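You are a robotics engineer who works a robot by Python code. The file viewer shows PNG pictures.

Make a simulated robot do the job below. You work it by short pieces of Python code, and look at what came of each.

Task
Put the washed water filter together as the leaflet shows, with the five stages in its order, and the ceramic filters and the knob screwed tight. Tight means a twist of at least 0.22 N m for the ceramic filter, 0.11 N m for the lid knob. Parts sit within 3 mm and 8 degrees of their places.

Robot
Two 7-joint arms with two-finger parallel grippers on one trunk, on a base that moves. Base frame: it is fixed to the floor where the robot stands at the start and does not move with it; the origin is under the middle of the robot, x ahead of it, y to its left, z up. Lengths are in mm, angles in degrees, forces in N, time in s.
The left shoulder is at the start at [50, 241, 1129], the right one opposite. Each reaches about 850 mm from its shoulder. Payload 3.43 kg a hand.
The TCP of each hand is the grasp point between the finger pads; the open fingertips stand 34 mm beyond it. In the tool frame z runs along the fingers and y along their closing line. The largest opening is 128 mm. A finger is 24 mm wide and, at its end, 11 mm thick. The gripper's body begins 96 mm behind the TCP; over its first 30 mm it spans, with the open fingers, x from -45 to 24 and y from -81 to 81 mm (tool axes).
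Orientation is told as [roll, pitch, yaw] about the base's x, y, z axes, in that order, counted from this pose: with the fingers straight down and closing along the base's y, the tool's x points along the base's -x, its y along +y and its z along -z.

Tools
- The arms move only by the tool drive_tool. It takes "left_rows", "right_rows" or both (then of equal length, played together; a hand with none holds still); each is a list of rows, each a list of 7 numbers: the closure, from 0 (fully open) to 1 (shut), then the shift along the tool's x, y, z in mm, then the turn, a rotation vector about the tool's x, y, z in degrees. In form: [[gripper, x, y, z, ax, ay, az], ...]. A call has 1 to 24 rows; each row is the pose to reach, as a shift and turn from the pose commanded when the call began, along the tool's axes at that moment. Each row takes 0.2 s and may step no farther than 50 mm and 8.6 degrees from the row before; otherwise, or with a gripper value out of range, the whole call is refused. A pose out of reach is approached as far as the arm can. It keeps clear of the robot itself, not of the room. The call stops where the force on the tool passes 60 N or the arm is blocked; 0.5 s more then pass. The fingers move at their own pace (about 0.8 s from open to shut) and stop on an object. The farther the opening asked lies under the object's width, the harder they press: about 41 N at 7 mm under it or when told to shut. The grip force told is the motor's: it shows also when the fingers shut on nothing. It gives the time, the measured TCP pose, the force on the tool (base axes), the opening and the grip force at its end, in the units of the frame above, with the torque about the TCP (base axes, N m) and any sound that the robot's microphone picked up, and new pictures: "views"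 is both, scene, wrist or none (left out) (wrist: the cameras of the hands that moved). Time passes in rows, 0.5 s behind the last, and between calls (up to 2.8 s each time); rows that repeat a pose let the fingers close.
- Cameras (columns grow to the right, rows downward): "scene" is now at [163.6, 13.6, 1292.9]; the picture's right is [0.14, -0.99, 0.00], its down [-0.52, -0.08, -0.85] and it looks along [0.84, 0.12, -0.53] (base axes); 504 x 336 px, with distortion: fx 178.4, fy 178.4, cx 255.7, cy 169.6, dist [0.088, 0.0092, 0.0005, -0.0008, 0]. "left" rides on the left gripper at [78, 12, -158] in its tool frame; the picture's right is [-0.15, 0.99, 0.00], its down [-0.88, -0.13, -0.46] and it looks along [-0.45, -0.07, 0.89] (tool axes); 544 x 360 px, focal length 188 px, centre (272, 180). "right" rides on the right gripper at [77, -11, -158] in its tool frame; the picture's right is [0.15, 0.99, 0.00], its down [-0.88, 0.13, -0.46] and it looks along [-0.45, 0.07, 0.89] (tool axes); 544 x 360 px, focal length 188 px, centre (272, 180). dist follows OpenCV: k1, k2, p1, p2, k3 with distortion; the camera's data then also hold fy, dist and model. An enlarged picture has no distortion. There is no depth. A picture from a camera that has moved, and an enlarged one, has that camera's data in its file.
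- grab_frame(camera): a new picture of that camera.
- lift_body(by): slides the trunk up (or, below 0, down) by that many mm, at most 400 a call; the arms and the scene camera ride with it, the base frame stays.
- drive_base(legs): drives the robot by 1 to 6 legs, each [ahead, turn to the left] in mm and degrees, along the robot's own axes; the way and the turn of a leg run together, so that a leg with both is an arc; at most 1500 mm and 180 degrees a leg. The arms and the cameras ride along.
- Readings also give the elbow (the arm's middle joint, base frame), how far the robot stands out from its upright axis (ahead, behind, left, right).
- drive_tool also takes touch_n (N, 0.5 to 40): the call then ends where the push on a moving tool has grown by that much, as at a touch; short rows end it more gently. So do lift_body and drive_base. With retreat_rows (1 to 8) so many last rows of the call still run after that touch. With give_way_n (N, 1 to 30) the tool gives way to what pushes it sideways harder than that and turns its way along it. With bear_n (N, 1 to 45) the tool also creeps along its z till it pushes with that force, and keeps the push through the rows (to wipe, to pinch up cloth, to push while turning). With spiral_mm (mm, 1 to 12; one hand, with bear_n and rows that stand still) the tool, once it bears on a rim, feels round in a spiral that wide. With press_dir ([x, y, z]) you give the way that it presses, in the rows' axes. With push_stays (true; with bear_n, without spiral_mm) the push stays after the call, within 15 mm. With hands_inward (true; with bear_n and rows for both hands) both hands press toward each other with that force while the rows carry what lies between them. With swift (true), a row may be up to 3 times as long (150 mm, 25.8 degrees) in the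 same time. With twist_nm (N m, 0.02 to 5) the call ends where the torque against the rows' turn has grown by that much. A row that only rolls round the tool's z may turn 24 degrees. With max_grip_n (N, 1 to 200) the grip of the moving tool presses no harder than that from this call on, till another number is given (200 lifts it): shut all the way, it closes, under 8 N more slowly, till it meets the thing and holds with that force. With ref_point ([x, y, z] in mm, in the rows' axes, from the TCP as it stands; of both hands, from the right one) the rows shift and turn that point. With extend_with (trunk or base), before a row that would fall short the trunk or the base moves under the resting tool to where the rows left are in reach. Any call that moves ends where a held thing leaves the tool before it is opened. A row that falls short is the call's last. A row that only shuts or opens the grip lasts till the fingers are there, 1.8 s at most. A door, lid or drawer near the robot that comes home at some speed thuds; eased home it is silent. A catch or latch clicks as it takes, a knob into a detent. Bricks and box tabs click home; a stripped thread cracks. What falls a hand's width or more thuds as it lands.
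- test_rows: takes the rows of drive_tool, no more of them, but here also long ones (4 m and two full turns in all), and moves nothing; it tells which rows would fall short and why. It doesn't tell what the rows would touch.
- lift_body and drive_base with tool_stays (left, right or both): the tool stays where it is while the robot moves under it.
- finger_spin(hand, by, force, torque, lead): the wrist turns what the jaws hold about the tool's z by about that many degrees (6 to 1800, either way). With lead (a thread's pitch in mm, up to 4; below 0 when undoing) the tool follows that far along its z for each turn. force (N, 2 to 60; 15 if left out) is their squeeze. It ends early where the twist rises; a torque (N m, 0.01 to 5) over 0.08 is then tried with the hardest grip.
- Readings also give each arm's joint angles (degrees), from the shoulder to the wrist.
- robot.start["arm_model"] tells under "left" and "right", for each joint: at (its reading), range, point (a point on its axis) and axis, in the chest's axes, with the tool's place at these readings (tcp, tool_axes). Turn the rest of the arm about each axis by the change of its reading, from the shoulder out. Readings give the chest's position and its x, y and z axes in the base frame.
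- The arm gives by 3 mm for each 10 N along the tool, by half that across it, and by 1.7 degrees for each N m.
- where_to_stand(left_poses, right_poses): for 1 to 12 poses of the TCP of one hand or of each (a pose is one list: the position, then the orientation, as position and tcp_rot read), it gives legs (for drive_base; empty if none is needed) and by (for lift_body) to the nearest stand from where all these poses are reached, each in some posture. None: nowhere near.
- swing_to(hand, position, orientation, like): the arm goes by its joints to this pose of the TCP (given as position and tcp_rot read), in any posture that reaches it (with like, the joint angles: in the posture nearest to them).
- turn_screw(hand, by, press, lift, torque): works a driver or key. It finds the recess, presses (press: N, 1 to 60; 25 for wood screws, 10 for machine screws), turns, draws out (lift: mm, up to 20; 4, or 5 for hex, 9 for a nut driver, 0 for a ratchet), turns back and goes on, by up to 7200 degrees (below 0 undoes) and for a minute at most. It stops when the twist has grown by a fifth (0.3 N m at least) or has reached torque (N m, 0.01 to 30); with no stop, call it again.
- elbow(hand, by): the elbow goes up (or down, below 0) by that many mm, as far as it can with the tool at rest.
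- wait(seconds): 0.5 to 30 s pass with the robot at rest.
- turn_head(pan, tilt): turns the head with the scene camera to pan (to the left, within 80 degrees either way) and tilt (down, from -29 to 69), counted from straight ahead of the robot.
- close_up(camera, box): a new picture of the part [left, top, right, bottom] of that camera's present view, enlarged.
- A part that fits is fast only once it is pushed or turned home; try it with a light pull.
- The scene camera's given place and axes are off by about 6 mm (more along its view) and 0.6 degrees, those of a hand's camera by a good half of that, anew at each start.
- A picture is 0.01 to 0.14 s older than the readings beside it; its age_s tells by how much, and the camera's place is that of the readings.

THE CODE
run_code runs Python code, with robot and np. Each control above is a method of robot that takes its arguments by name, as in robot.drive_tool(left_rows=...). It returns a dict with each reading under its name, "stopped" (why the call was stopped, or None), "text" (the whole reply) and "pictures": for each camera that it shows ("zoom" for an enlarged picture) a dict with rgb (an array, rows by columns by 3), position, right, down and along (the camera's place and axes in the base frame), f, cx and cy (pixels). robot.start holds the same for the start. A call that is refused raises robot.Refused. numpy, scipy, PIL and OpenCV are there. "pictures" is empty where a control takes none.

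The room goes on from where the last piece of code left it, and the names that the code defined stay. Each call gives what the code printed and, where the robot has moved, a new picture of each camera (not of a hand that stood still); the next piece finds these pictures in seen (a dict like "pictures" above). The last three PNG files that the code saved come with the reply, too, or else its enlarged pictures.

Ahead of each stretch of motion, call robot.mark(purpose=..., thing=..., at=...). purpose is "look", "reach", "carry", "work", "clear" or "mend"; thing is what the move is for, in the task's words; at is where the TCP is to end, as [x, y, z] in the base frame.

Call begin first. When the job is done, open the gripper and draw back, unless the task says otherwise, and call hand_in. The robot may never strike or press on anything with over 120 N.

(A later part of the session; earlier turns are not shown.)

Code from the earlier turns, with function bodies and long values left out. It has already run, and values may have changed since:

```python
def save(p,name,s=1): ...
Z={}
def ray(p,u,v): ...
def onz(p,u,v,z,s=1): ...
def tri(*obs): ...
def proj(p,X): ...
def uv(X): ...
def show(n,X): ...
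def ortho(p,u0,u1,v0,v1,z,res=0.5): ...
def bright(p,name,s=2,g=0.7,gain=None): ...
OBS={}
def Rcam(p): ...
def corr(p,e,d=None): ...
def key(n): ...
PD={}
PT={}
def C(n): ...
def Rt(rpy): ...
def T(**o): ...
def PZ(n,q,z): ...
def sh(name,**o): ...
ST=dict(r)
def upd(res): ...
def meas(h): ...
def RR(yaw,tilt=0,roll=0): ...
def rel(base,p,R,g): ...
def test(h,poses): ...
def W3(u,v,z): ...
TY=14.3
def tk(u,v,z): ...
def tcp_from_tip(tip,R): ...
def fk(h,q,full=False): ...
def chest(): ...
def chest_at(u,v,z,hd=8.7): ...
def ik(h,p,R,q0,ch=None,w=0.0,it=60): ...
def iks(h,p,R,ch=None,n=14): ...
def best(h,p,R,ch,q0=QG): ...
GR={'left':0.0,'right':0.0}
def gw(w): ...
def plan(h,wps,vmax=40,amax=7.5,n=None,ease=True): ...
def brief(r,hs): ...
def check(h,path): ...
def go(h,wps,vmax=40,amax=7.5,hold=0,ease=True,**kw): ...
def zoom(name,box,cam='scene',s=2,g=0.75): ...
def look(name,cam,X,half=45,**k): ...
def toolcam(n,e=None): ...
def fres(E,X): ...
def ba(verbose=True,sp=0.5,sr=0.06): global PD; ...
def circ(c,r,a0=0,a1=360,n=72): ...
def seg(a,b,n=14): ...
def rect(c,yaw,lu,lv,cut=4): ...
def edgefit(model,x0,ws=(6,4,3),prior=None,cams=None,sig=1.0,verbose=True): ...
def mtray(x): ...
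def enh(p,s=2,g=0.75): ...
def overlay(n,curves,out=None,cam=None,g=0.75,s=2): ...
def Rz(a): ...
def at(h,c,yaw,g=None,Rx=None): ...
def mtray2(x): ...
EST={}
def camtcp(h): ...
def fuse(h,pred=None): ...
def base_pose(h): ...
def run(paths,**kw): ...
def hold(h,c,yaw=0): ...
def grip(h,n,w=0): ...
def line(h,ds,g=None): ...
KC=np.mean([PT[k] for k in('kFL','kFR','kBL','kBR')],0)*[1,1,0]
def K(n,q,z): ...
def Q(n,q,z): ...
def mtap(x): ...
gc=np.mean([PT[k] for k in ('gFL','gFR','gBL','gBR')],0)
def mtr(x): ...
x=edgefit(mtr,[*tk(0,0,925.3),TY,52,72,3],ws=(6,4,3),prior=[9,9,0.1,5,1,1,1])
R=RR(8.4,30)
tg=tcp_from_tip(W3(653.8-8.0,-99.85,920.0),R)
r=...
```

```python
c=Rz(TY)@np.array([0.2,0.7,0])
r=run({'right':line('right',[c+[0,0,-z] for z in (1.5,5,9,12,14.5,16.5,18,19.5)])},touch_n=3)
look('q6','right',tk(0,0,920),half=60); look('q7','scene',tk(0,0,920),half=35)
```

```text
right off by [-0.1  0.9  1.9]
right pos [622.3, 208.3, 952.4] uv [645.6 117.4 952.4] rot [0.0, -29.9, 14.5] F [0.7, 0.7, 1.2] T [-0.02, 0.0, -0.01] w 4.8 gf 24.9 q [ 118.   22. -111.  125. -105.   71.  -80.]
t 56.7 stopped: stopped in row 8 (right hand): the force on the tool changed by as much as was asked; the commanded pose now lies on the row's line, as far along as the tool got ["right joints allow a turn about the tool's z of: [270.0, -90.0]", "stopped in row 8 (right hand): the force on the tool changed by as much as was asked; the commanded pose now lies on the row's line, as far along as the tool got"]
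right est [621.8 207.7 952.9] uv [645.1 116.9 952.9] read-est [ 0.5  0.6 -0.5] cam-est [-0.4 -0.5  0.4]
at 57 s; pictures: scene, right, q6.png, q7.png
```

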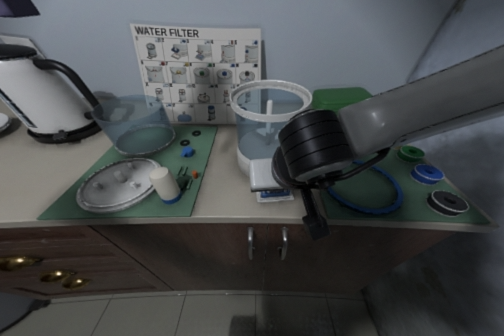

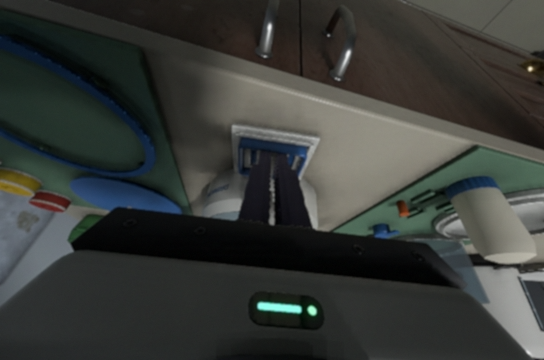

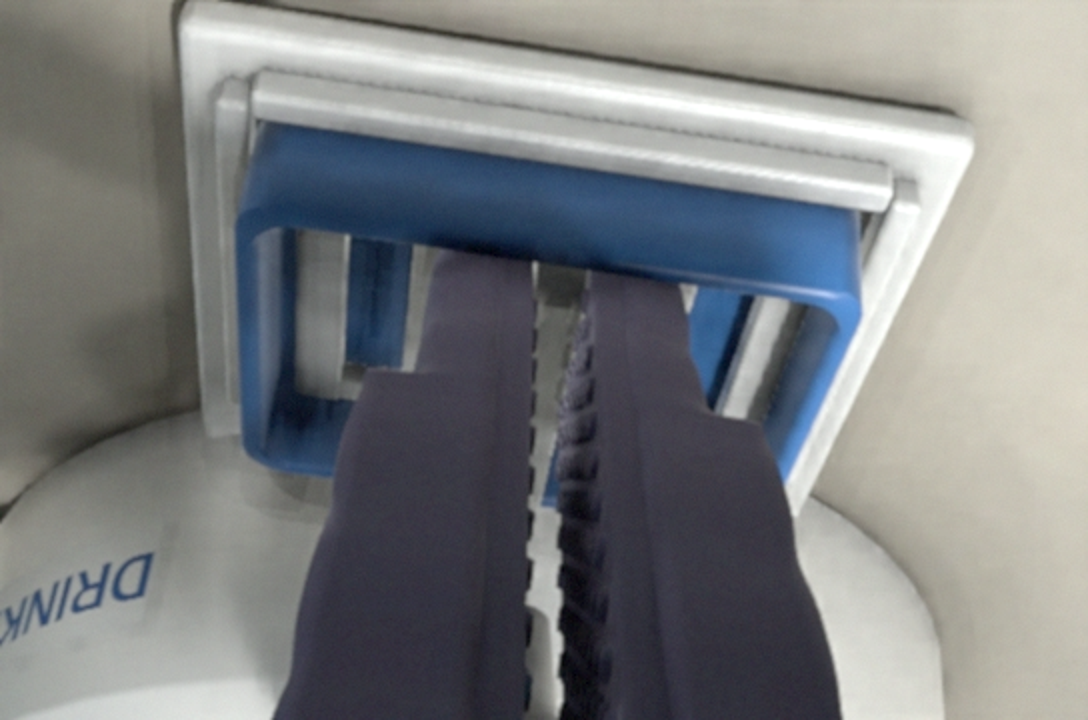

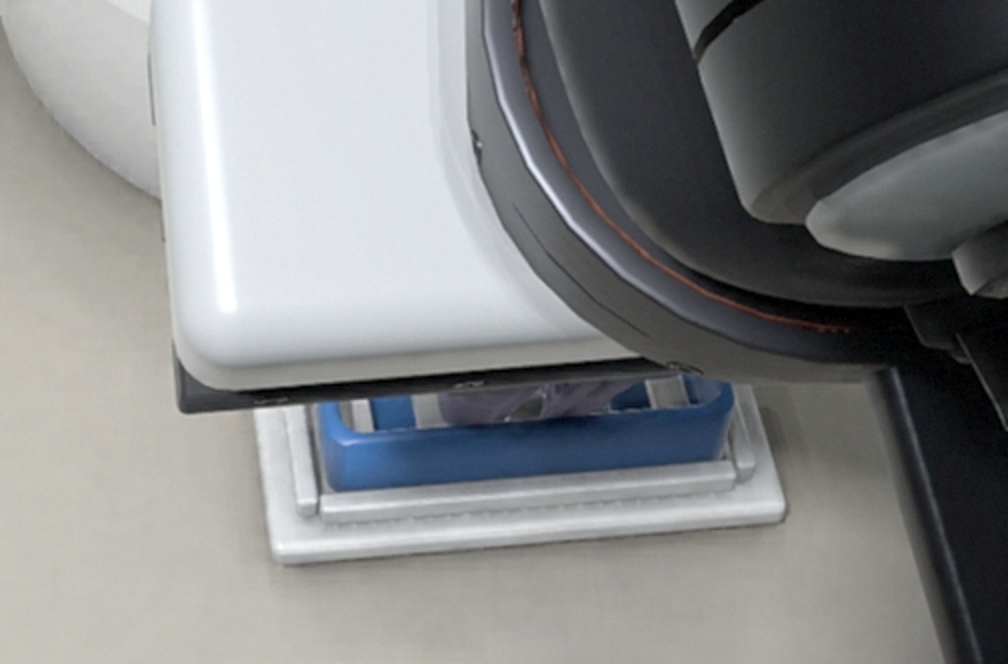

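```python
p,R0=base_pose('right')
robot.mark(purpose="clear",thing="drip grid",at=W3(690,-170,1090).tolist())
GR['right']=gw(16)
r=upd(robot.drive_tool(right_rows=[[GR['right'],0,0,0,0,0,0]]))
wp=[(p+Rz(TY)@[-4,0,12],R0,gw(16)),(p+Rz(TY)@[-26,0,48],RR(TY,27),gw(16)),(W3(640,0,1060),RR(8,12),gw(40)),(W3(690,-170,1090),RR(0,0),gw(76))]
path=plan('right',wp,vmax=40)
if check('right',path): r=run({'right':path})
look('q8','scene',tk(0,0,930),half=35)
# left arm posture
pl=W3(640,345,1215); Rl=RR(TY,0)
q,e,m,el=ik('left',pl,Rl,[120,25,-100,90,-60,100,-115],w=0.3,it=200); print(q.round(),e,m,uv(el)); QL=q
c,Rc=chest(); q0=np.array(ST['left_joint angles'])
for s in np.linspace(0,1,9):
    t,Ro,P,A=fk('left',q0+(q-q0)*s,True); print(round(s,2),'tcp',uv(c+Rc@t),'elbow',uv(c+Rc@P[3]),'z',(Rc@Ro[:,2]).round(2))
```

```text
every row is in reach
right pos [707.5, -68.7, 1088.7] uv [ 690.5 -168.9 1088.7] rot [0.1, 0.1, 0.4] F [0.1, -0.5, -0.4] T [0.03, 0.01, 0.0] w 78.8 gf 0.1 q [ 126.   53. -106.   86.  -70.  104. -139.]
t 60.3 stopped: None ["right joints allow a turn about the tool's z of: [320.0, -30.0]"]
right est [ 707.1  -69.8 1089.5] uv [ 689.9 -169.9 1089.5] read-est [ 0.4  1.1 -0.8] cam-est [-0.5 -0.8 -0.1]
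[ 140.   30. -105.   79.  -50.  109. -125.] 0.006308686032334029 5.624341053794083 [ 446.1  545.9 1339.3]
0.0 tcp [ 576.2  417.7 1278.5] elbow [ 348.2  563.9 1383.7] z [ 0. -0. -1.]
0.12 tcp [ 541.2  542.1 1296. ] elbow [ 266.2  628.4 1345.9] z [ 0.18 -0.15 -0.97]
0.25 tcp [ 512.4  625.3 1258.6] elbow [ 223.1  677.6 1272.6] z [ 0.32 -0.35 -0.88]
0.38 tcp [ 522.2  648.7 1197.3] elbow [ 231.9  707.1 1192.8] z [ 0.36 -0.56 -0.75]
0.5 tcp [ 566.   612.2 1153.1] elbow [ 286.5  714.4 1137.8] z [ 0.28 -0.72 -0.64]
0.62 tcp [ 613.4  534.  1144.8] elbow [ 363.5  699.1 1129.3] z [ 0.11 -0.77 -0.63]
0.75 tcp [ 639.2  444.3 1161.6] elbow [ 431.7  663.3 1171.6] z [-0.05 -0.66 -0.75]
0.88 tcp [ 643.1  374.3 1185.1] elbow [ 463.9  610.7 1250.4] z [-0.09 -0.39 -0.92]
1.0 tcp [ 640.  345. 1215.] elbow [ 446.1  545.9 1339.3] z [ 0. -0. -1.]
at 60 s; pictures: scene, right, q8.png
```

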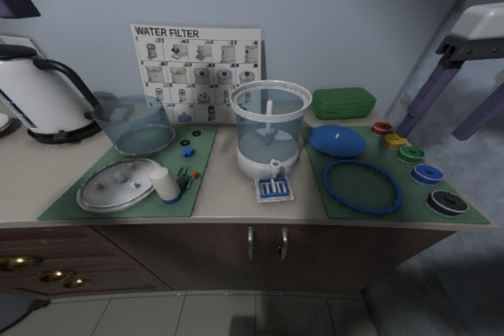

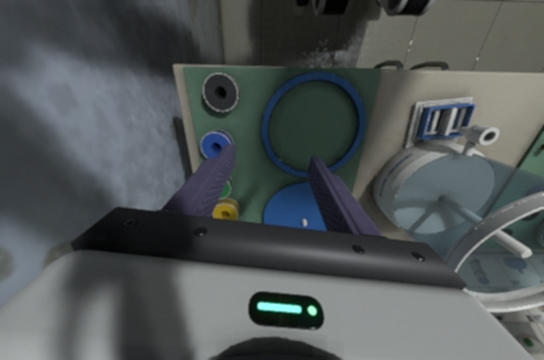

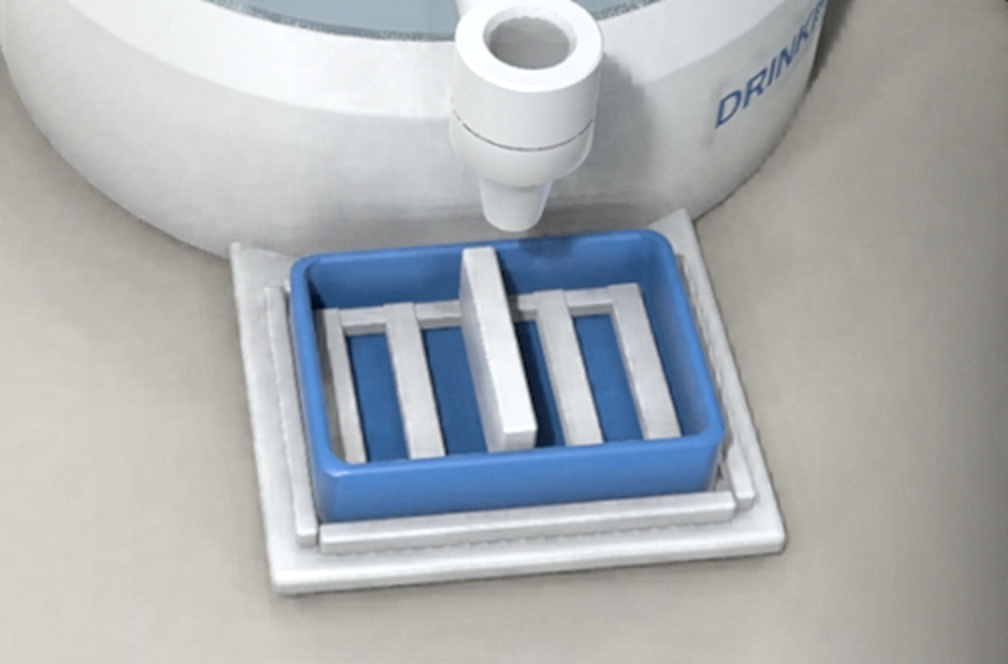

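```python
pl=W3(650,340,1190)
q,e,m,el=ik('left',pl,RR(TY),QL,w=0.3,it=200)
robot.mark(purpose="reach",thing="orange tap insert",at=W3(712,331,944).tolist())
r=upd(robot.swing_to(hand='left',position=pl.tolist(),orientation=[0,0,TY],like=q.tolist())); brief(r,['left']); fuse('left')
look('r0','left',W3(740,400,915),half=90)
path=plan('left',[(W3(706,331,1030),RR(TY),gw(30))],vmax=40)
if check('left',path):
    r=run({'left':path})
    look('r1','left',W3(712,331,920),half=60); look('r2','left',PT['tap'],half=60); zoom('r3',[0,0,544,360],'left')
```

```text
Traceback (most recent call last):
  File "code54", line 5, in <module>
    r=upd(robot.swing_to(hand='left',position=pl.tolist(),orientation=[0,0,TY],like=q.tolist())); brief(r,['left']); fuse('left')
          ~~~~~~~~~~~~~~^^^^^^^^^^^^^^^^^^^^^^^^^^^^^^^^^^^^^^^^^^^^^^^^^^^^^^^^^^^^^^^^^^^^^^^
Refused: it found no way there; nothing moved
at 60 s; pictures: scene
```

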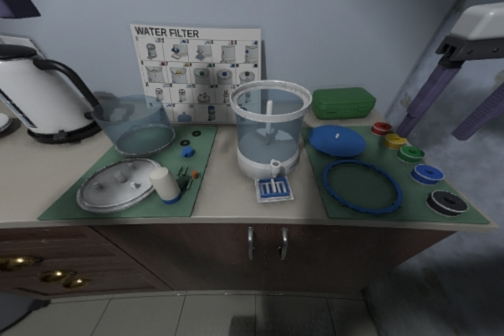

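```python
c,Rc=chest(); q0=np.array(ST['left_joint angles']); res=[]
for u_ in (560,620,660):
  for v_ in (400,460,520):
    for z_ in (1120,1160):
      for seed in ([120,35,-100,90,-60,100,-115],[95,55,-80,90,-60,100,-115]):
        pl=W3(u_,v_,z_); q,e,m,el=ik('left',pl,RR(TY),seed,w=0.3 if seed[0]==120 else 0,it=200)
        if e>2: continue
        Ts=np.array([c+Rc@fk('left',q0+(q-q0)*s)[0] for s in np.linspace(0,1,21)]); a,b=Ts[0],Ts[-1]
        t=np.clip((Ts-a)@(b-a)/np.sum((b-a)**2),0,1); dev=np.linalg.norm(Ts-a-t[:,None]*(b-a),axis=1).max()
        res.append((u_,v_,z_,q.round(),round(m),round(dev),round(min(a[2],b[2])-Ts[:,2].min())))
for x in res: print(x)
```

```text
(560, 400, 1120, array([ 134.,   54.,  -98.,  113.,  -55.,  105., -113.]), 10, 221, 3)
(560, 400, 1120, array([ 115.,   53.,  -75.,  113.,  -60.,  115., -106.]), 0, 220, 10)
(560, 400, 1160, array([ 139.,   51.,  -99.,  107.,  -51.,  109., -114.]), 6, 225, 18)
(560, 400, 1160, array([ 127.,   51.,  -84.,  107.,  -55.,  115., -109.]), 0, 226, 22)
(560, 460, 1120, array([ 135.,   62.,  -99.,  112.,  -58.,  110., -121.]), 5, 205, 12)
(560, 460, 1120, array([ 124.,   63.,  -85.,  112.,  -61.,  115., -118.]), 0, 202, 13)
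(560, 460, 1160, array([ 140.,   59., -101.,  106.,  -55.,  114., -123.]), 1, 200, 28)
(560, 460, 1160, array([ 138.,   59.,  -97.,  106.,  -56.,  115., -122.]), 0, 200, 28)
(560, 520, 1120, array([ 138.,   70., -102.,  108.,  -63.,  115., -131.]), 0, 184, 20)
(560, 520, 1160, array([ 151.,   64., -115.,  102.,  -58.,  115., -135.]), 0, 171, 39)
(620, 400, 1120, array([ 132.,   48., -103.,  101.,  -59.,  103., -121.]), 12, 244, 17)
(620, 400, 1120, array([ 113.,   48.,  -78.,  101.,  -67.,  115., -115.]), 0, 247, 25)
(620, 400, 1160, array([ 137.,   45., -104.,   95.,  -55.,  107., -123.]), 8, 248, 36)
(620, 400, 1160, array([ 124.,   45.,  -86.,   95.,  -62.,  115., -118.]), 0, 251, 40)
(620, 460, 1120, array([ 133.,   55., -104.,  100.,  -62.,  107., -129.]), 8, 232, 26)
(620, 460, 1120, array([ 118.,   56.,  -84.,  100.,  -68.,  115., -125.]), 0, 233, 26)
(620, 460, 1160, array([ 138.,   52., -105.,   94.,  -59.,  111., -131.]), 4, 233, 44)
(620, 460, 1160, array([ 130.,   53.,  -95.,   94.,  -62.,  115., -128.]), 0, 234, 44)
(620, 520, 1120, array([ 134.,   62., -105.,   96.,  -67.,  111., -138.]), 4, 213, 33)
(620, 520, 1120, array([ 125.,   62.,  -94.,   96.,  -69.,  115., -136.]), 0, 212, 31)
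(620, 520, 1160, array([ 139.,   58., -107.,   90.,  -63.,  114., -140.]), 1, 206, 53)
(620, 520, 1160, array([ 138.,   58., -105.,   90.,  -64.,  115., -139.]), 0, 207, 53)
(660, 400, 1120, array([ 130.,   43., -105.,   91.,  -61.,  103., -126.]), 12, 258, 29)
(660, 400, 1120, array([ 112.,   43.,  -79.,   91.,  -72.,  115., -121.]), 0, 266, 36)
(660, 400, 1160, array([ 134.,   40., -106.,   85.,  -57.,  106., -129.]), 9, 262, 50)
(660, 400, 1160, array([ 122.,   41.,  -87.,   85.,  -66.,  115., -124.]), 0, 268, 53)
(660, 460, 1120, array([ 131.,   50., -106.,   90.,  -64.,  106., -134.]), 9, 249, 37)
(660, 460, 1120, array([ 116.,   51.,  -84.,   90.,  -72.,  115., -130.]), 0, 254, 37)
(660, 460, 1160, array([ 135.,   46., -107.,   84.,  -61.,  109., -136.]), 6, 253, 57)
(660, 460, 1160, array([ 126.,   48.,  -94.,   84.,  -67.,  115., -133.]), 0, 258, 57)
(660, 520, 1120, array([ 131.,   56., -107.,   87.,  -68.,  109., -143.]), 6, 232, 44)
(660, 520, 1120, array([ 120.,   57.,  -91.,   87.,  -74.,  115., -140.]), 0, 235, 41)
(660, 520, 1160, array([ 136.,   52., -109.,   81.,  -65.,  112., -145.]), 3, 231, 66)
(660, 520, 1160, array([ 131.,   53., -102.,   81.,  -68.,  115., -144.]), 0, 233, 65)
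at 60 s; pictures: none, as the robot has not moved
```

```python
robot.mark(purpose="reach",thing="orange tap insert",at=W3(712,331,944).tolist())
done=False
for pl,roll in ((W3(550,480,1130),-8),(W3(540,510,1135),-10),(W3(530,540,1150),-15)):
    Rl=Rt([roll,0,TY]); q,e,m,el=ik('left',pl,Rl,[130,62,-100,105,-60,100,-120],w=0.2,it=200)
    Ts=np.array([c+Rc@fk('left',q0+(q-q0)*s)[0] for s in np.linspace(0,1,21)]); a,b=Ts[0],Ts[-1]
    t=np.clip((Ts-a)@(b-a)/np.sum((b-a)**2),0,1); dev=np.linalg.norm(Ts-a-t[:,None]*(b-a),axis=1).max()
    print(uv(pl),q.round(),e,m,dev)
    if dev>192: continue
    try:
        r=upd(robot.swing_to(hand='left',position=pl.tolist(),orientation=[roll,0,TY],like=q.tolist())); done=True; break
    except robot.Refused as ex: print(ex)
if done:
    brief(r,['left']); fuse('left'); zoom('r0',[0,0,544,360],'left')
    path=plan('left',[(W3(660,370,1095),RR(TY),gw(60)),(W3(706,331,1030),RR(TY),gw(30))],vmax=40)
    if check('left',path):
        r=run({'left':path})
        look('r1','left',W3(712,331,920),half=60); look('r2','left',PT['tap'],half=60); zoom('r3',[0,0,544,360],'left')
```

```text
[ 550.  480. 1130.] [ 132.   70.  -93.  110.  -56.  112. -125.] 0.0038081413187386727 3.1428775729470715 191.5431022272683
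left pos [474.5, 553.0, 1129.9] uv [ 548.5  479.7 1129.9] rot [-7.9, 0.0, 14.1] F [-0.5, 0.2, -0.5] T [-0.03, -0.02, -0.03] w 128.0 gf 0.0 q [ 130.   70.  -91.  110.  -57.  112. -125.]
t 65.5 stopped: None []
left est [ 475.3  553.9 1131.1] uv [ 549.4  480.4 1131.1] read-est [-0.8 -0.9 -1.2] cam-est [0.6 0.7 1. ]
every row is in reach
left pos [653.8, 427.0, 1027.9] uv [ 708.   329.4 1027.9] rot [0.1, -0.2, 14.4] F [-0.5, -0.1, 0.1] T [0.01, -0.01, 0.0] w 29.8 gf 0.1 q [ 114.   33. -100.   87.  -70.   94. -121.]
t 67.8 stopped: None ["left joints allow a turn about the tool's z of: [50.0, -310.0]"]
left est [ 652.7  427.6 1029.2] uv [ 707.   330.1 1029.2] read-est [ 1.1 -0.6 -1.3] cam-est [ 0.6 -0.5 -0.1]
at 68 s; pictures: scene, right, left, r1.png, r2.png, r3.png
```

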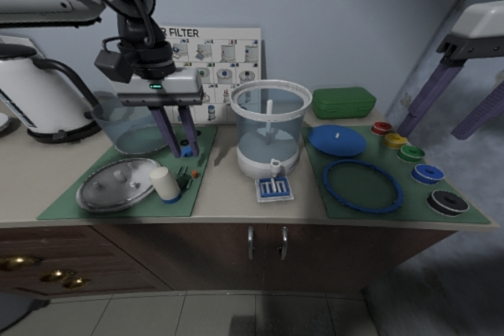

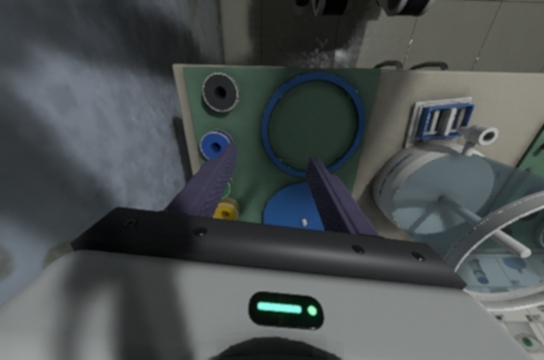

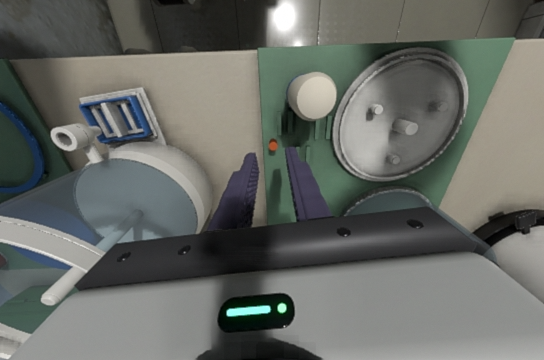

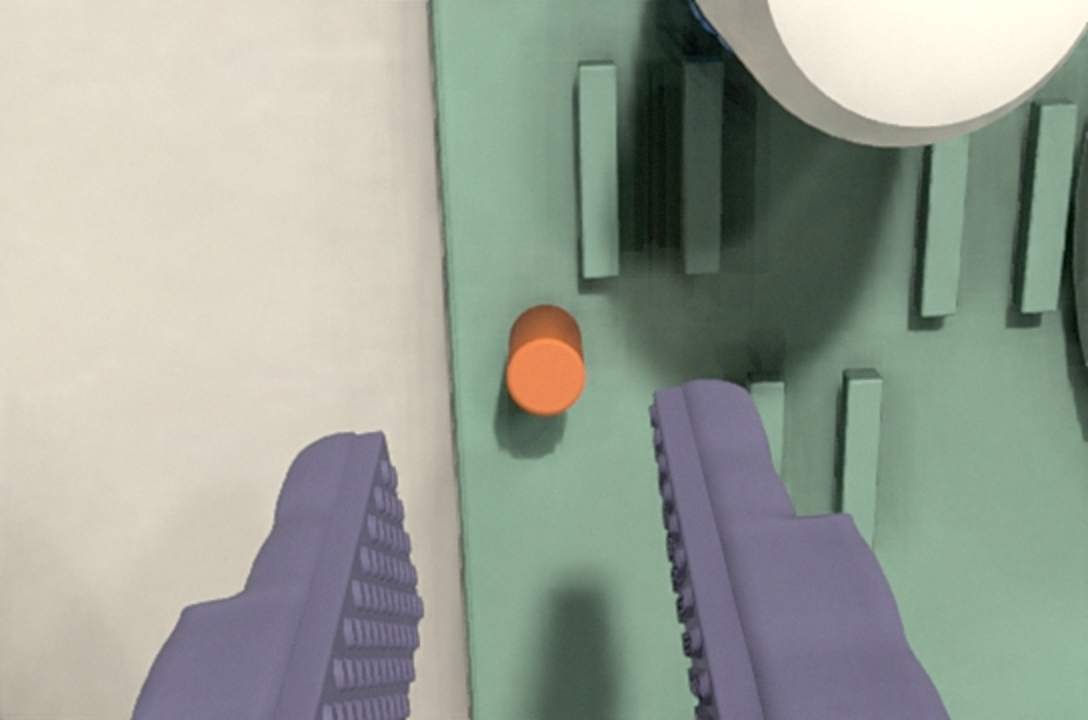

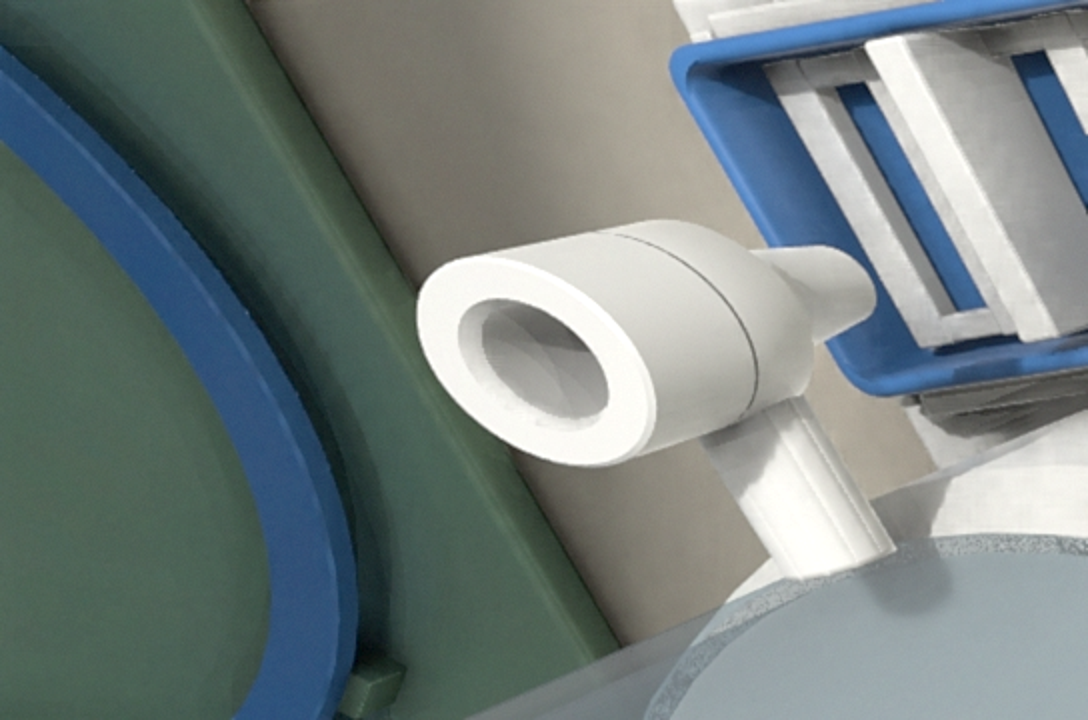

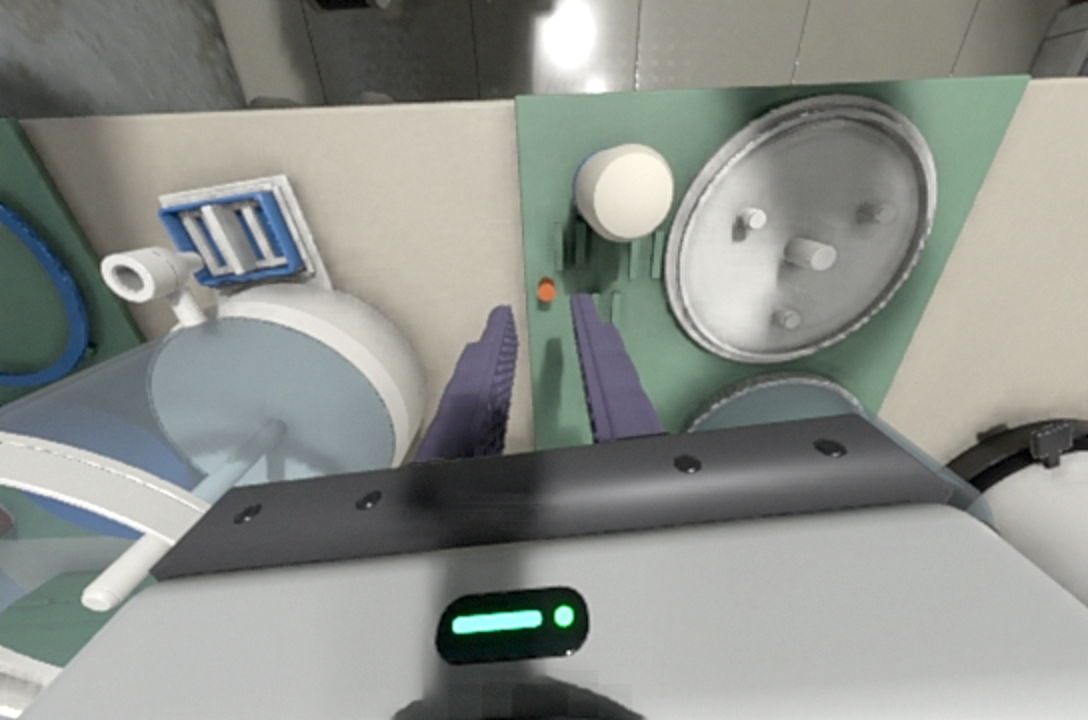

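```python
OBS['plug']['r1']=(546,376); OBS['tap']['r2']=(535,361)
for k,q in dict(lFR=(516,97),lFL=(1030,76),post=(823,256),rod=(97,599),hFL=(284,176)).items(): OBS[k]['r3']=q
ba(['plug','tap','rod','post','GEO','w1','w2','filt'],sp=0.8); print(PD[key('r1')])
x=edgefit(lambda x:[('r1',circ(x[:3],x[3],-100,110)),('i3',circ(x[:3],x[3],-80,80)),('r1',circ([x[0],x[1],908],x[3],130,240))],[*PT['plug'],5.5],ws=(4,3,2),prior=[3,3,0.5,3]); PLUG=x
overlay('r1',[circ(x[:3],x[3],n=30),circ([x[0],x[1],908],x[3],n=30)],'o1.png')
xt=edgefit(lambda x:[(n,circ(x[:3],r)) for n in ('r2','n2','k3') for r in x[3:5]],[*PT['tap'],11.8,6.6],ws=(4,3,2))
overlay('r2',[circ(xt[:3],xt[3]),circ(xt[:3],xt[4]),circ(xt[:3]-[0,0,1.2],5.6),circ(xt[:3]-[0,0,16],12)],'o2.png')
bright(Z['r0'],'o3.png')
```

```text
scene [ 2.93 -5.6   1.   -0.22 -0.16  0.38] +- [0.86 1.1  0.96 0.11 0.08 0.06]
left [ 1.08  3.22  3.94 -0.17 -0.22  0.24] +- [0.45 0.61 1.02 0.1  0.08 0.08]
right [-1.23  2.15  3.49 -0.11 -0.17 -0.06] +- [0.34 0.56 1.   0.1  0.08 0.07]
tap [650.6 214.9 996.4] uv [674.6 119.9 996.4] +- [0.6 0.4 1. ]
rod [ 765.1  243.3 1088. ] uv [ 792.   131.7 1088. ] +- [0.8 0.5 1. ]
plug [657.3 429.4 929.8] uv [711.8 331.3 929.8] +- [0.7 0.5 1.1]
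w1 [859.8 507.8 911.8] uv [923.4 380.  911.8] +- [1.6 1.1 1.6]
w2 [800.7 524.1 912. ] uv [867.3 404.5 912. ] +- [1.4 1.1 1.5]
filt [588.2 462.5 994. ] uv [648.1 373.8 994. ] +- [0.7 0.6 1.1]
post [612.7 597.5 947.8] uv [691.6 504.  947.8] +- [0.9 0.8 1.2]
GEO [11.6  1.2 34.4] uv [11.6 -0.4 34.4] +- [0.2 0.3 0.9]
big [('filt', 'i3', array([ 0.5, -3.6])), ('hFL', 'k1', array([0.3, 4.4])), ('red', 'rightmat', array([-0.4,  4.4]))]
[ 0.01  0.06 -0.3   0.   -0.01 -0.02]
fit [657.85 429.56 929.41   5.85] med res 0.23
fit [650.81 215.18 996.32  11.88   6.66] med res 0.49
at 68 s; pictures: o1.png, o2.png, o3.png
```

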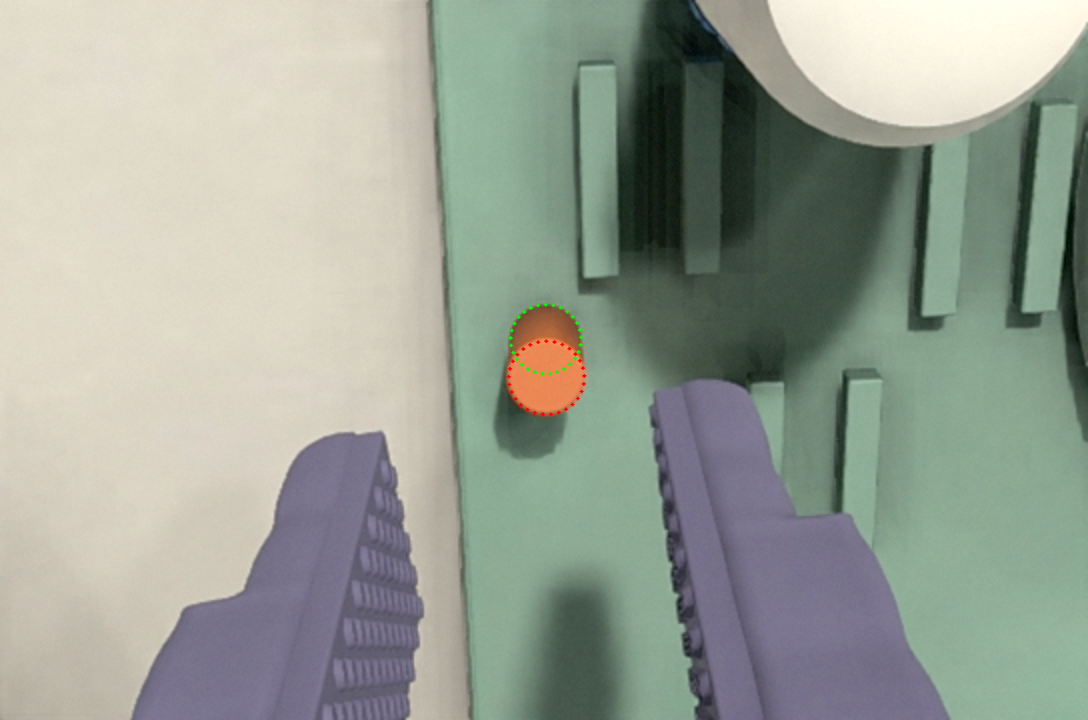

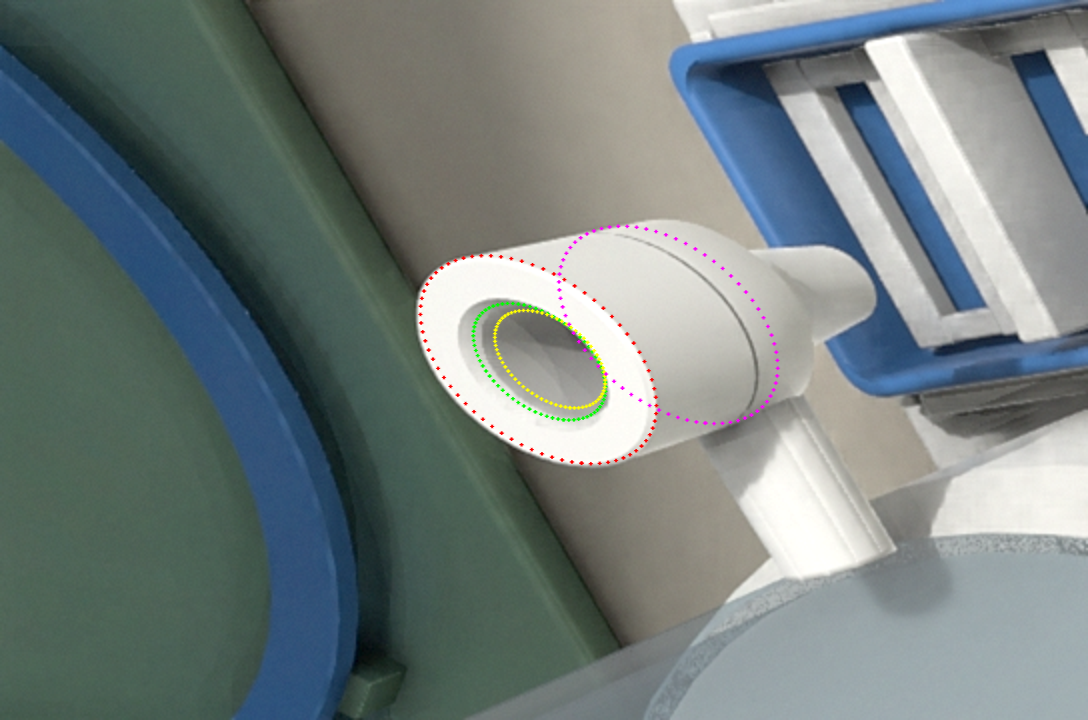

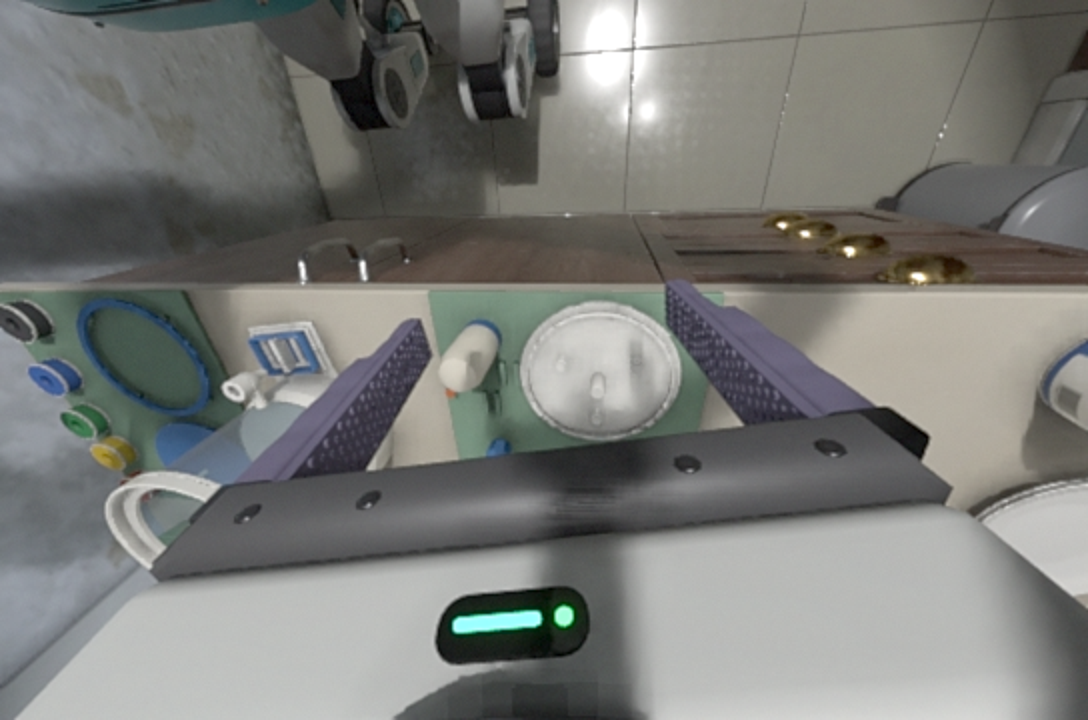

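```python
tg=np.array([657.6,429.5,957.0]); robot.mark(purpose="reach",thing="orange tap insert",at=tg.tolist())
r=go('left',[(tg,RR(TY),gw(30))],vmax=28)
look('r4','left',W3(712,331,925),half=45)
x=edgefit(lambda x:[('r4',circ([x[0],x[1],929.6],5.9,-100,110)),('r4',circ([x[0],x[1],908],5.9,130,240))],PLUG[:2],ws=(8,4,2))
tc=toolcam('r4'); cw=C('r4'); Xc=Rcam(cw).T@(np.array([*x,929.6])-cw['position']); print('plug top in tool',tc['position']+Rcam(tc)@Xc)
robot.mark(purpose="look",thing="missing ceramic filters, washer and knob",at=tg.tolist())
r=upd(robot.turn_head(pan=20,tilt=-10)); bright(r['pictures']['scene'],'s.png')
zoom('s1',[100,90,400,200])
```

```text
left pos [655.2, 428.1, 957.0] uv [709.6 330.3 957. ] rot [0.0, -0.2, 14.4] F [-0.7, -0.3, 0.7] T [0.0, 0.0, 0.03] w 29.8 gf 0.1 q [ 107.   34. -103.   91.  -76.   87. -119.]
t 69.1 stopped: None ["left joints allow a turn about the tool's z of: [50.0, -310.0]"]
left est [656.3 428.5 956.7] uv [710.7 330.5 956.7] read-est [-1.1 -0.4  0.3] cam-est [-0.8 -1.1 -0.7]
fit [657.09 429.19] med res 0.24
plug top in tool [-1.91  1.35 26.41]
at 71 s; pictures: scene, left, r4.png, s.png, s1.png
```

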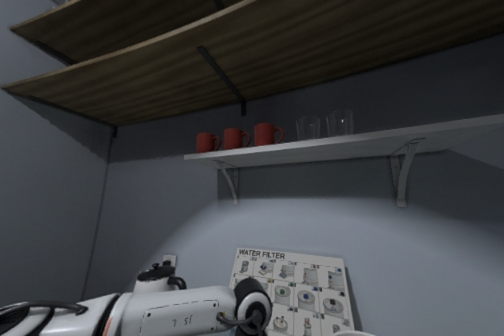

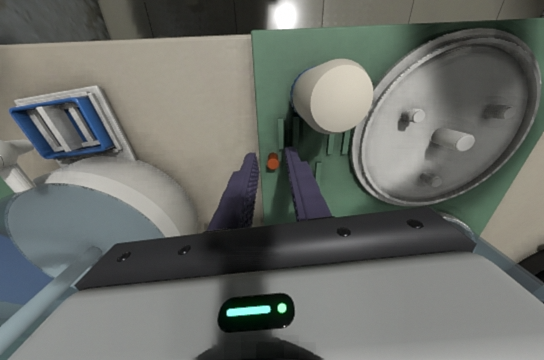

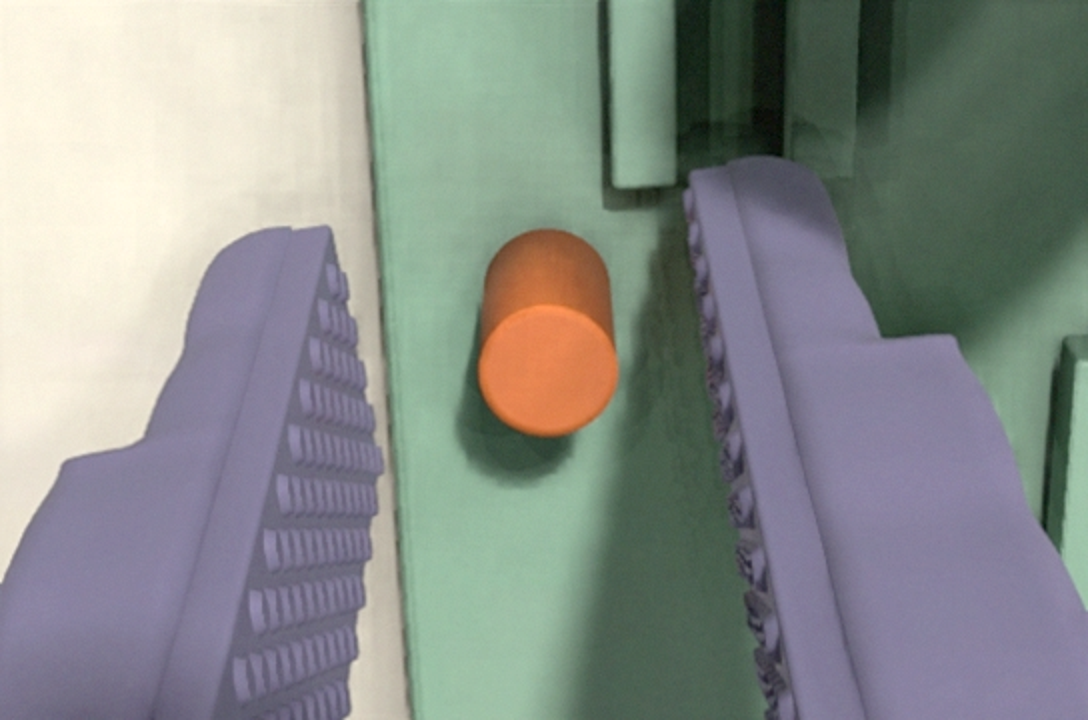

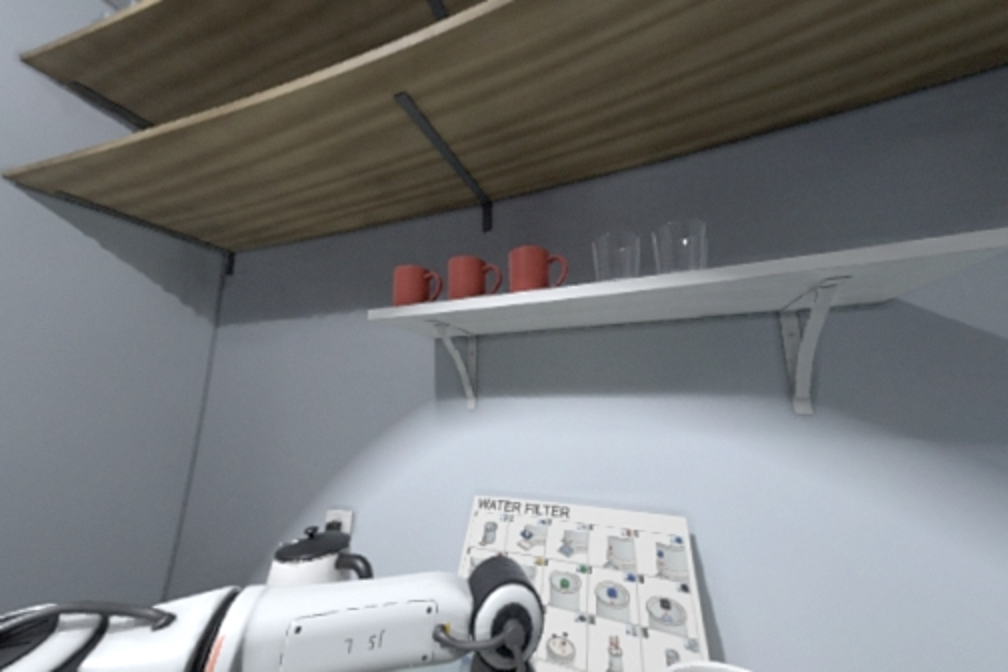

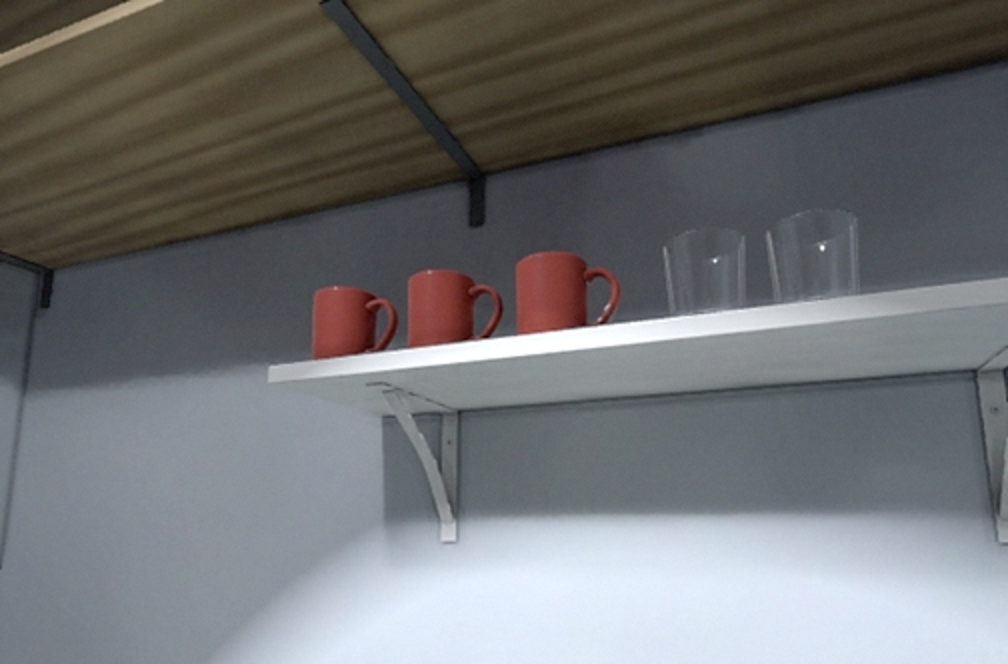

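```python
r=upd(robot.turn_head(pan=0,tilt=42))
look('t3','scene',W3(792,132,1070),half=55)
rc=PT['rod']
def mrim(x): return [('t3',circ(x[:3],x[3],-80,80)),('h1',circ(x[:3],x[3],-100,100)),('h3',circ(x[:3],x[3],-150,-20))]
xr=edgefit(mrim,[rc[0],rc[1],1095,98],ws=(10,6,3,2))
cs=[circ(xr[:3],xr[3]),circ(xr[:3],xr[3]-3),circ(xr[:3]-[0,0,10],xr[3]-3),circ(xr[:3]-[0,0,10],82)]
for n in ('t3','h1','h3'): overlay(n,cs,'o_'+n+'.png')
```

```text
fit [ 766.    243.93 1101.38   93.39] med res 0.24
at 72 s; pictures: scene, o_t3.png, o_h1.png, o_h3.png
```

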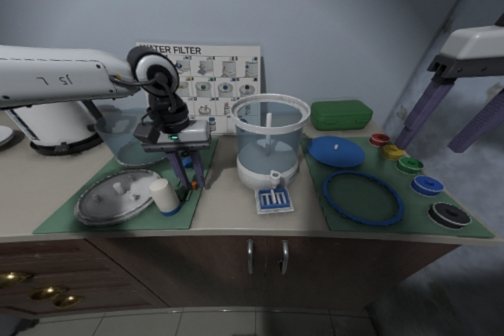

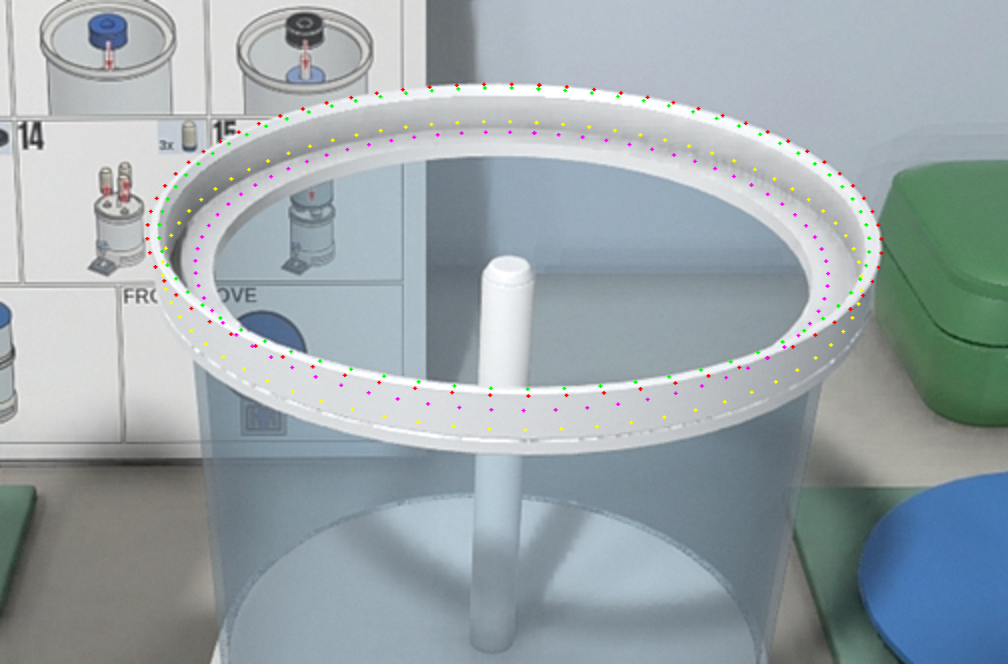

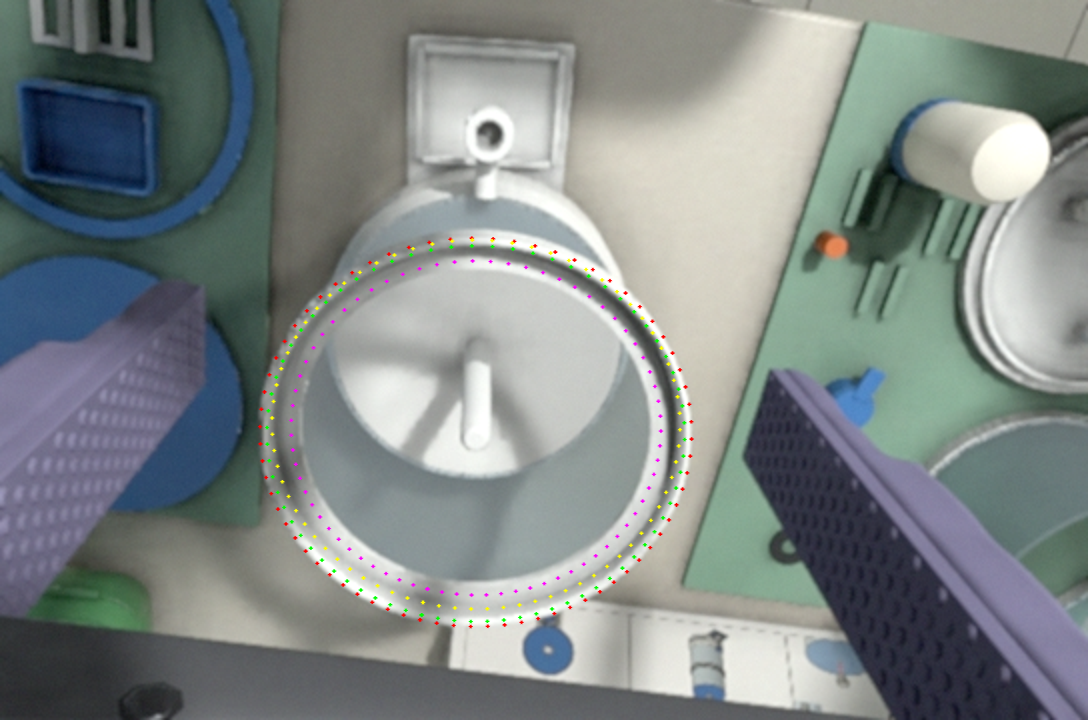

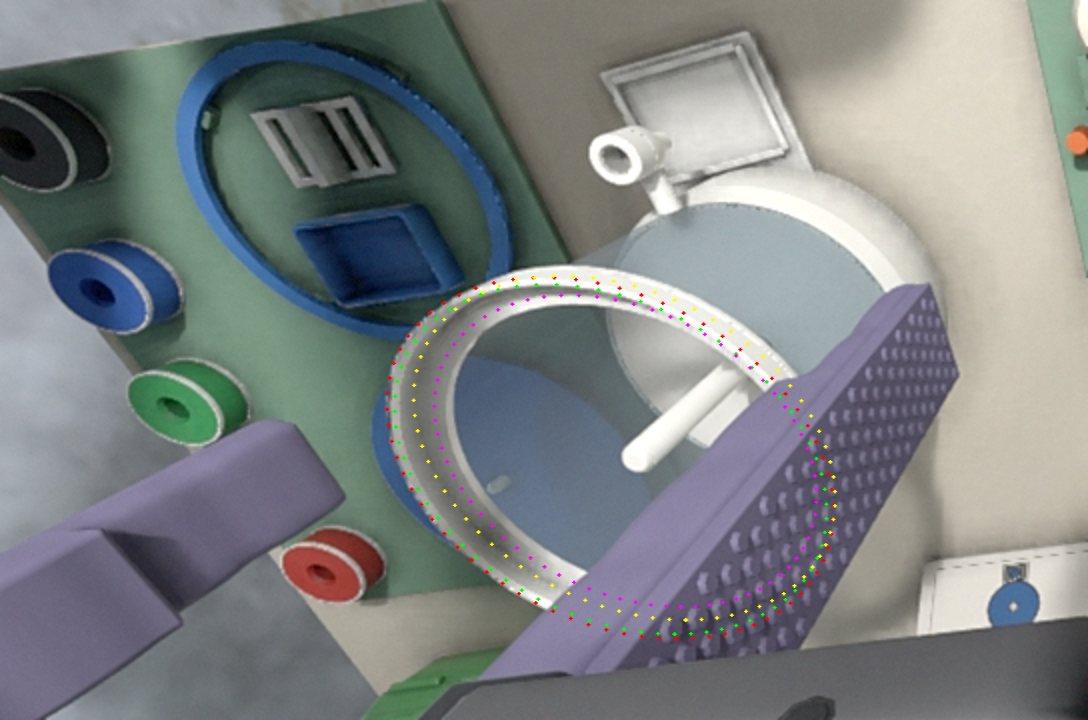

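```python
def tool_of(n,X):
    tc=toolcam(n); cw=C(n); return tc['position']+Rcam(tc)@(Rcam(cw).T@(np.array(X,float)-cw['position']))
def world_of(n,Xt):
    tc=toolcam(n); cw=C(n); return cw['position']+Rcam(cw)@(Rcam(tc).T@(np.array(Xt,float)-tc['position']))
def shiftgrip(h,d,n):
    d=[float(a) for a in d]; GR[h]=1.0
    r=upd(robot.drive_tool(**{h+'_rows':[[gw(ST[h+'_gripper_width']-2)]+d+[0,0,0],[1]+d+[0,0,0]]},max_grip_n=n)); brief(r,[h])
    p,R=EST[h]; fuse(h,(p+R@np.array(d),R)); return r
robot.mark(purpose="reach",thing="orange tap insert",at=[657.6,429.5,957.0])
r=shiftgrip('left',[-1.3,1.3,0],20)
if 8<r['left_gripper_width']<13:
    t,R=EST['left']; hold('left',t+R@np.array([-0.6,0,48.4]),TY)
    tap=np.array([650.7,215.05,996.4])
    wp=[at('left',W3(708,328,960),TY),at('left',W3(672,235,1010),TY),at('left',tap+Rz(TY)@[-2,18,12],TY),at('left',tap+[0,0,6],TY)]
    robot.mark(purpose="carry",thing="orange tap insert",at=at('left',tap-[0,0,14],TY)[0].tolist())
    path=plan('left',wp,vmax=30)
    if check('left',path):
        r=run({'left':path}); look('u1','left',tap+[0,0,10],half=40); look('u2','scene',tap+[0,0,10],half=22)
```

```text
left pos [659.1, 430.2, 956.4] uv [713.7 331.8 956.4] rot [-0.1, 0.5, 14.5] F [0.5, 0.0, -0.7] T [-0.04, 0.01, 0.01] w 10.9 gf 18.9 q [ 107.   34. -103.   90.  -76.   87. -120.]
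t 74.4 stopped: None ["left joints allow a turn about the tool's z of: [50.0, -310.0]"]
left est [658.1 429.8 956.7] uv [712.7 331.6 956.7] read-est [ 1.   0.4 -0.3] cam-est [ 0.4 -0.6  0.2]
held at [-0.6  0.  48.4]
every row is in reach
left pos [650.4, 216.2, 1051.6] uv [ 674.6  121.2 1051.6] rot [0.0, 0.6, 14.5] F [0.3, 0.2, 0.3] T [-0.02, 0.0, -0.05] w 10.9 gf 18.3 q [ 115.    1.  -96.   70.  -64.   94. -106.]
t 77.3 stopped: None ["left joints allow a turn about the tool's z of: [70.0, -290.0]"]
left est [ 650.6  215.9 1051.8] uv [ 674.7  120.9 1051.8] read-est [-0.2  0.3 -0.2] cam-est [0.6 0.9 1.5]
at 77 s; pictures: scene, left, u1.png, u2.png
```

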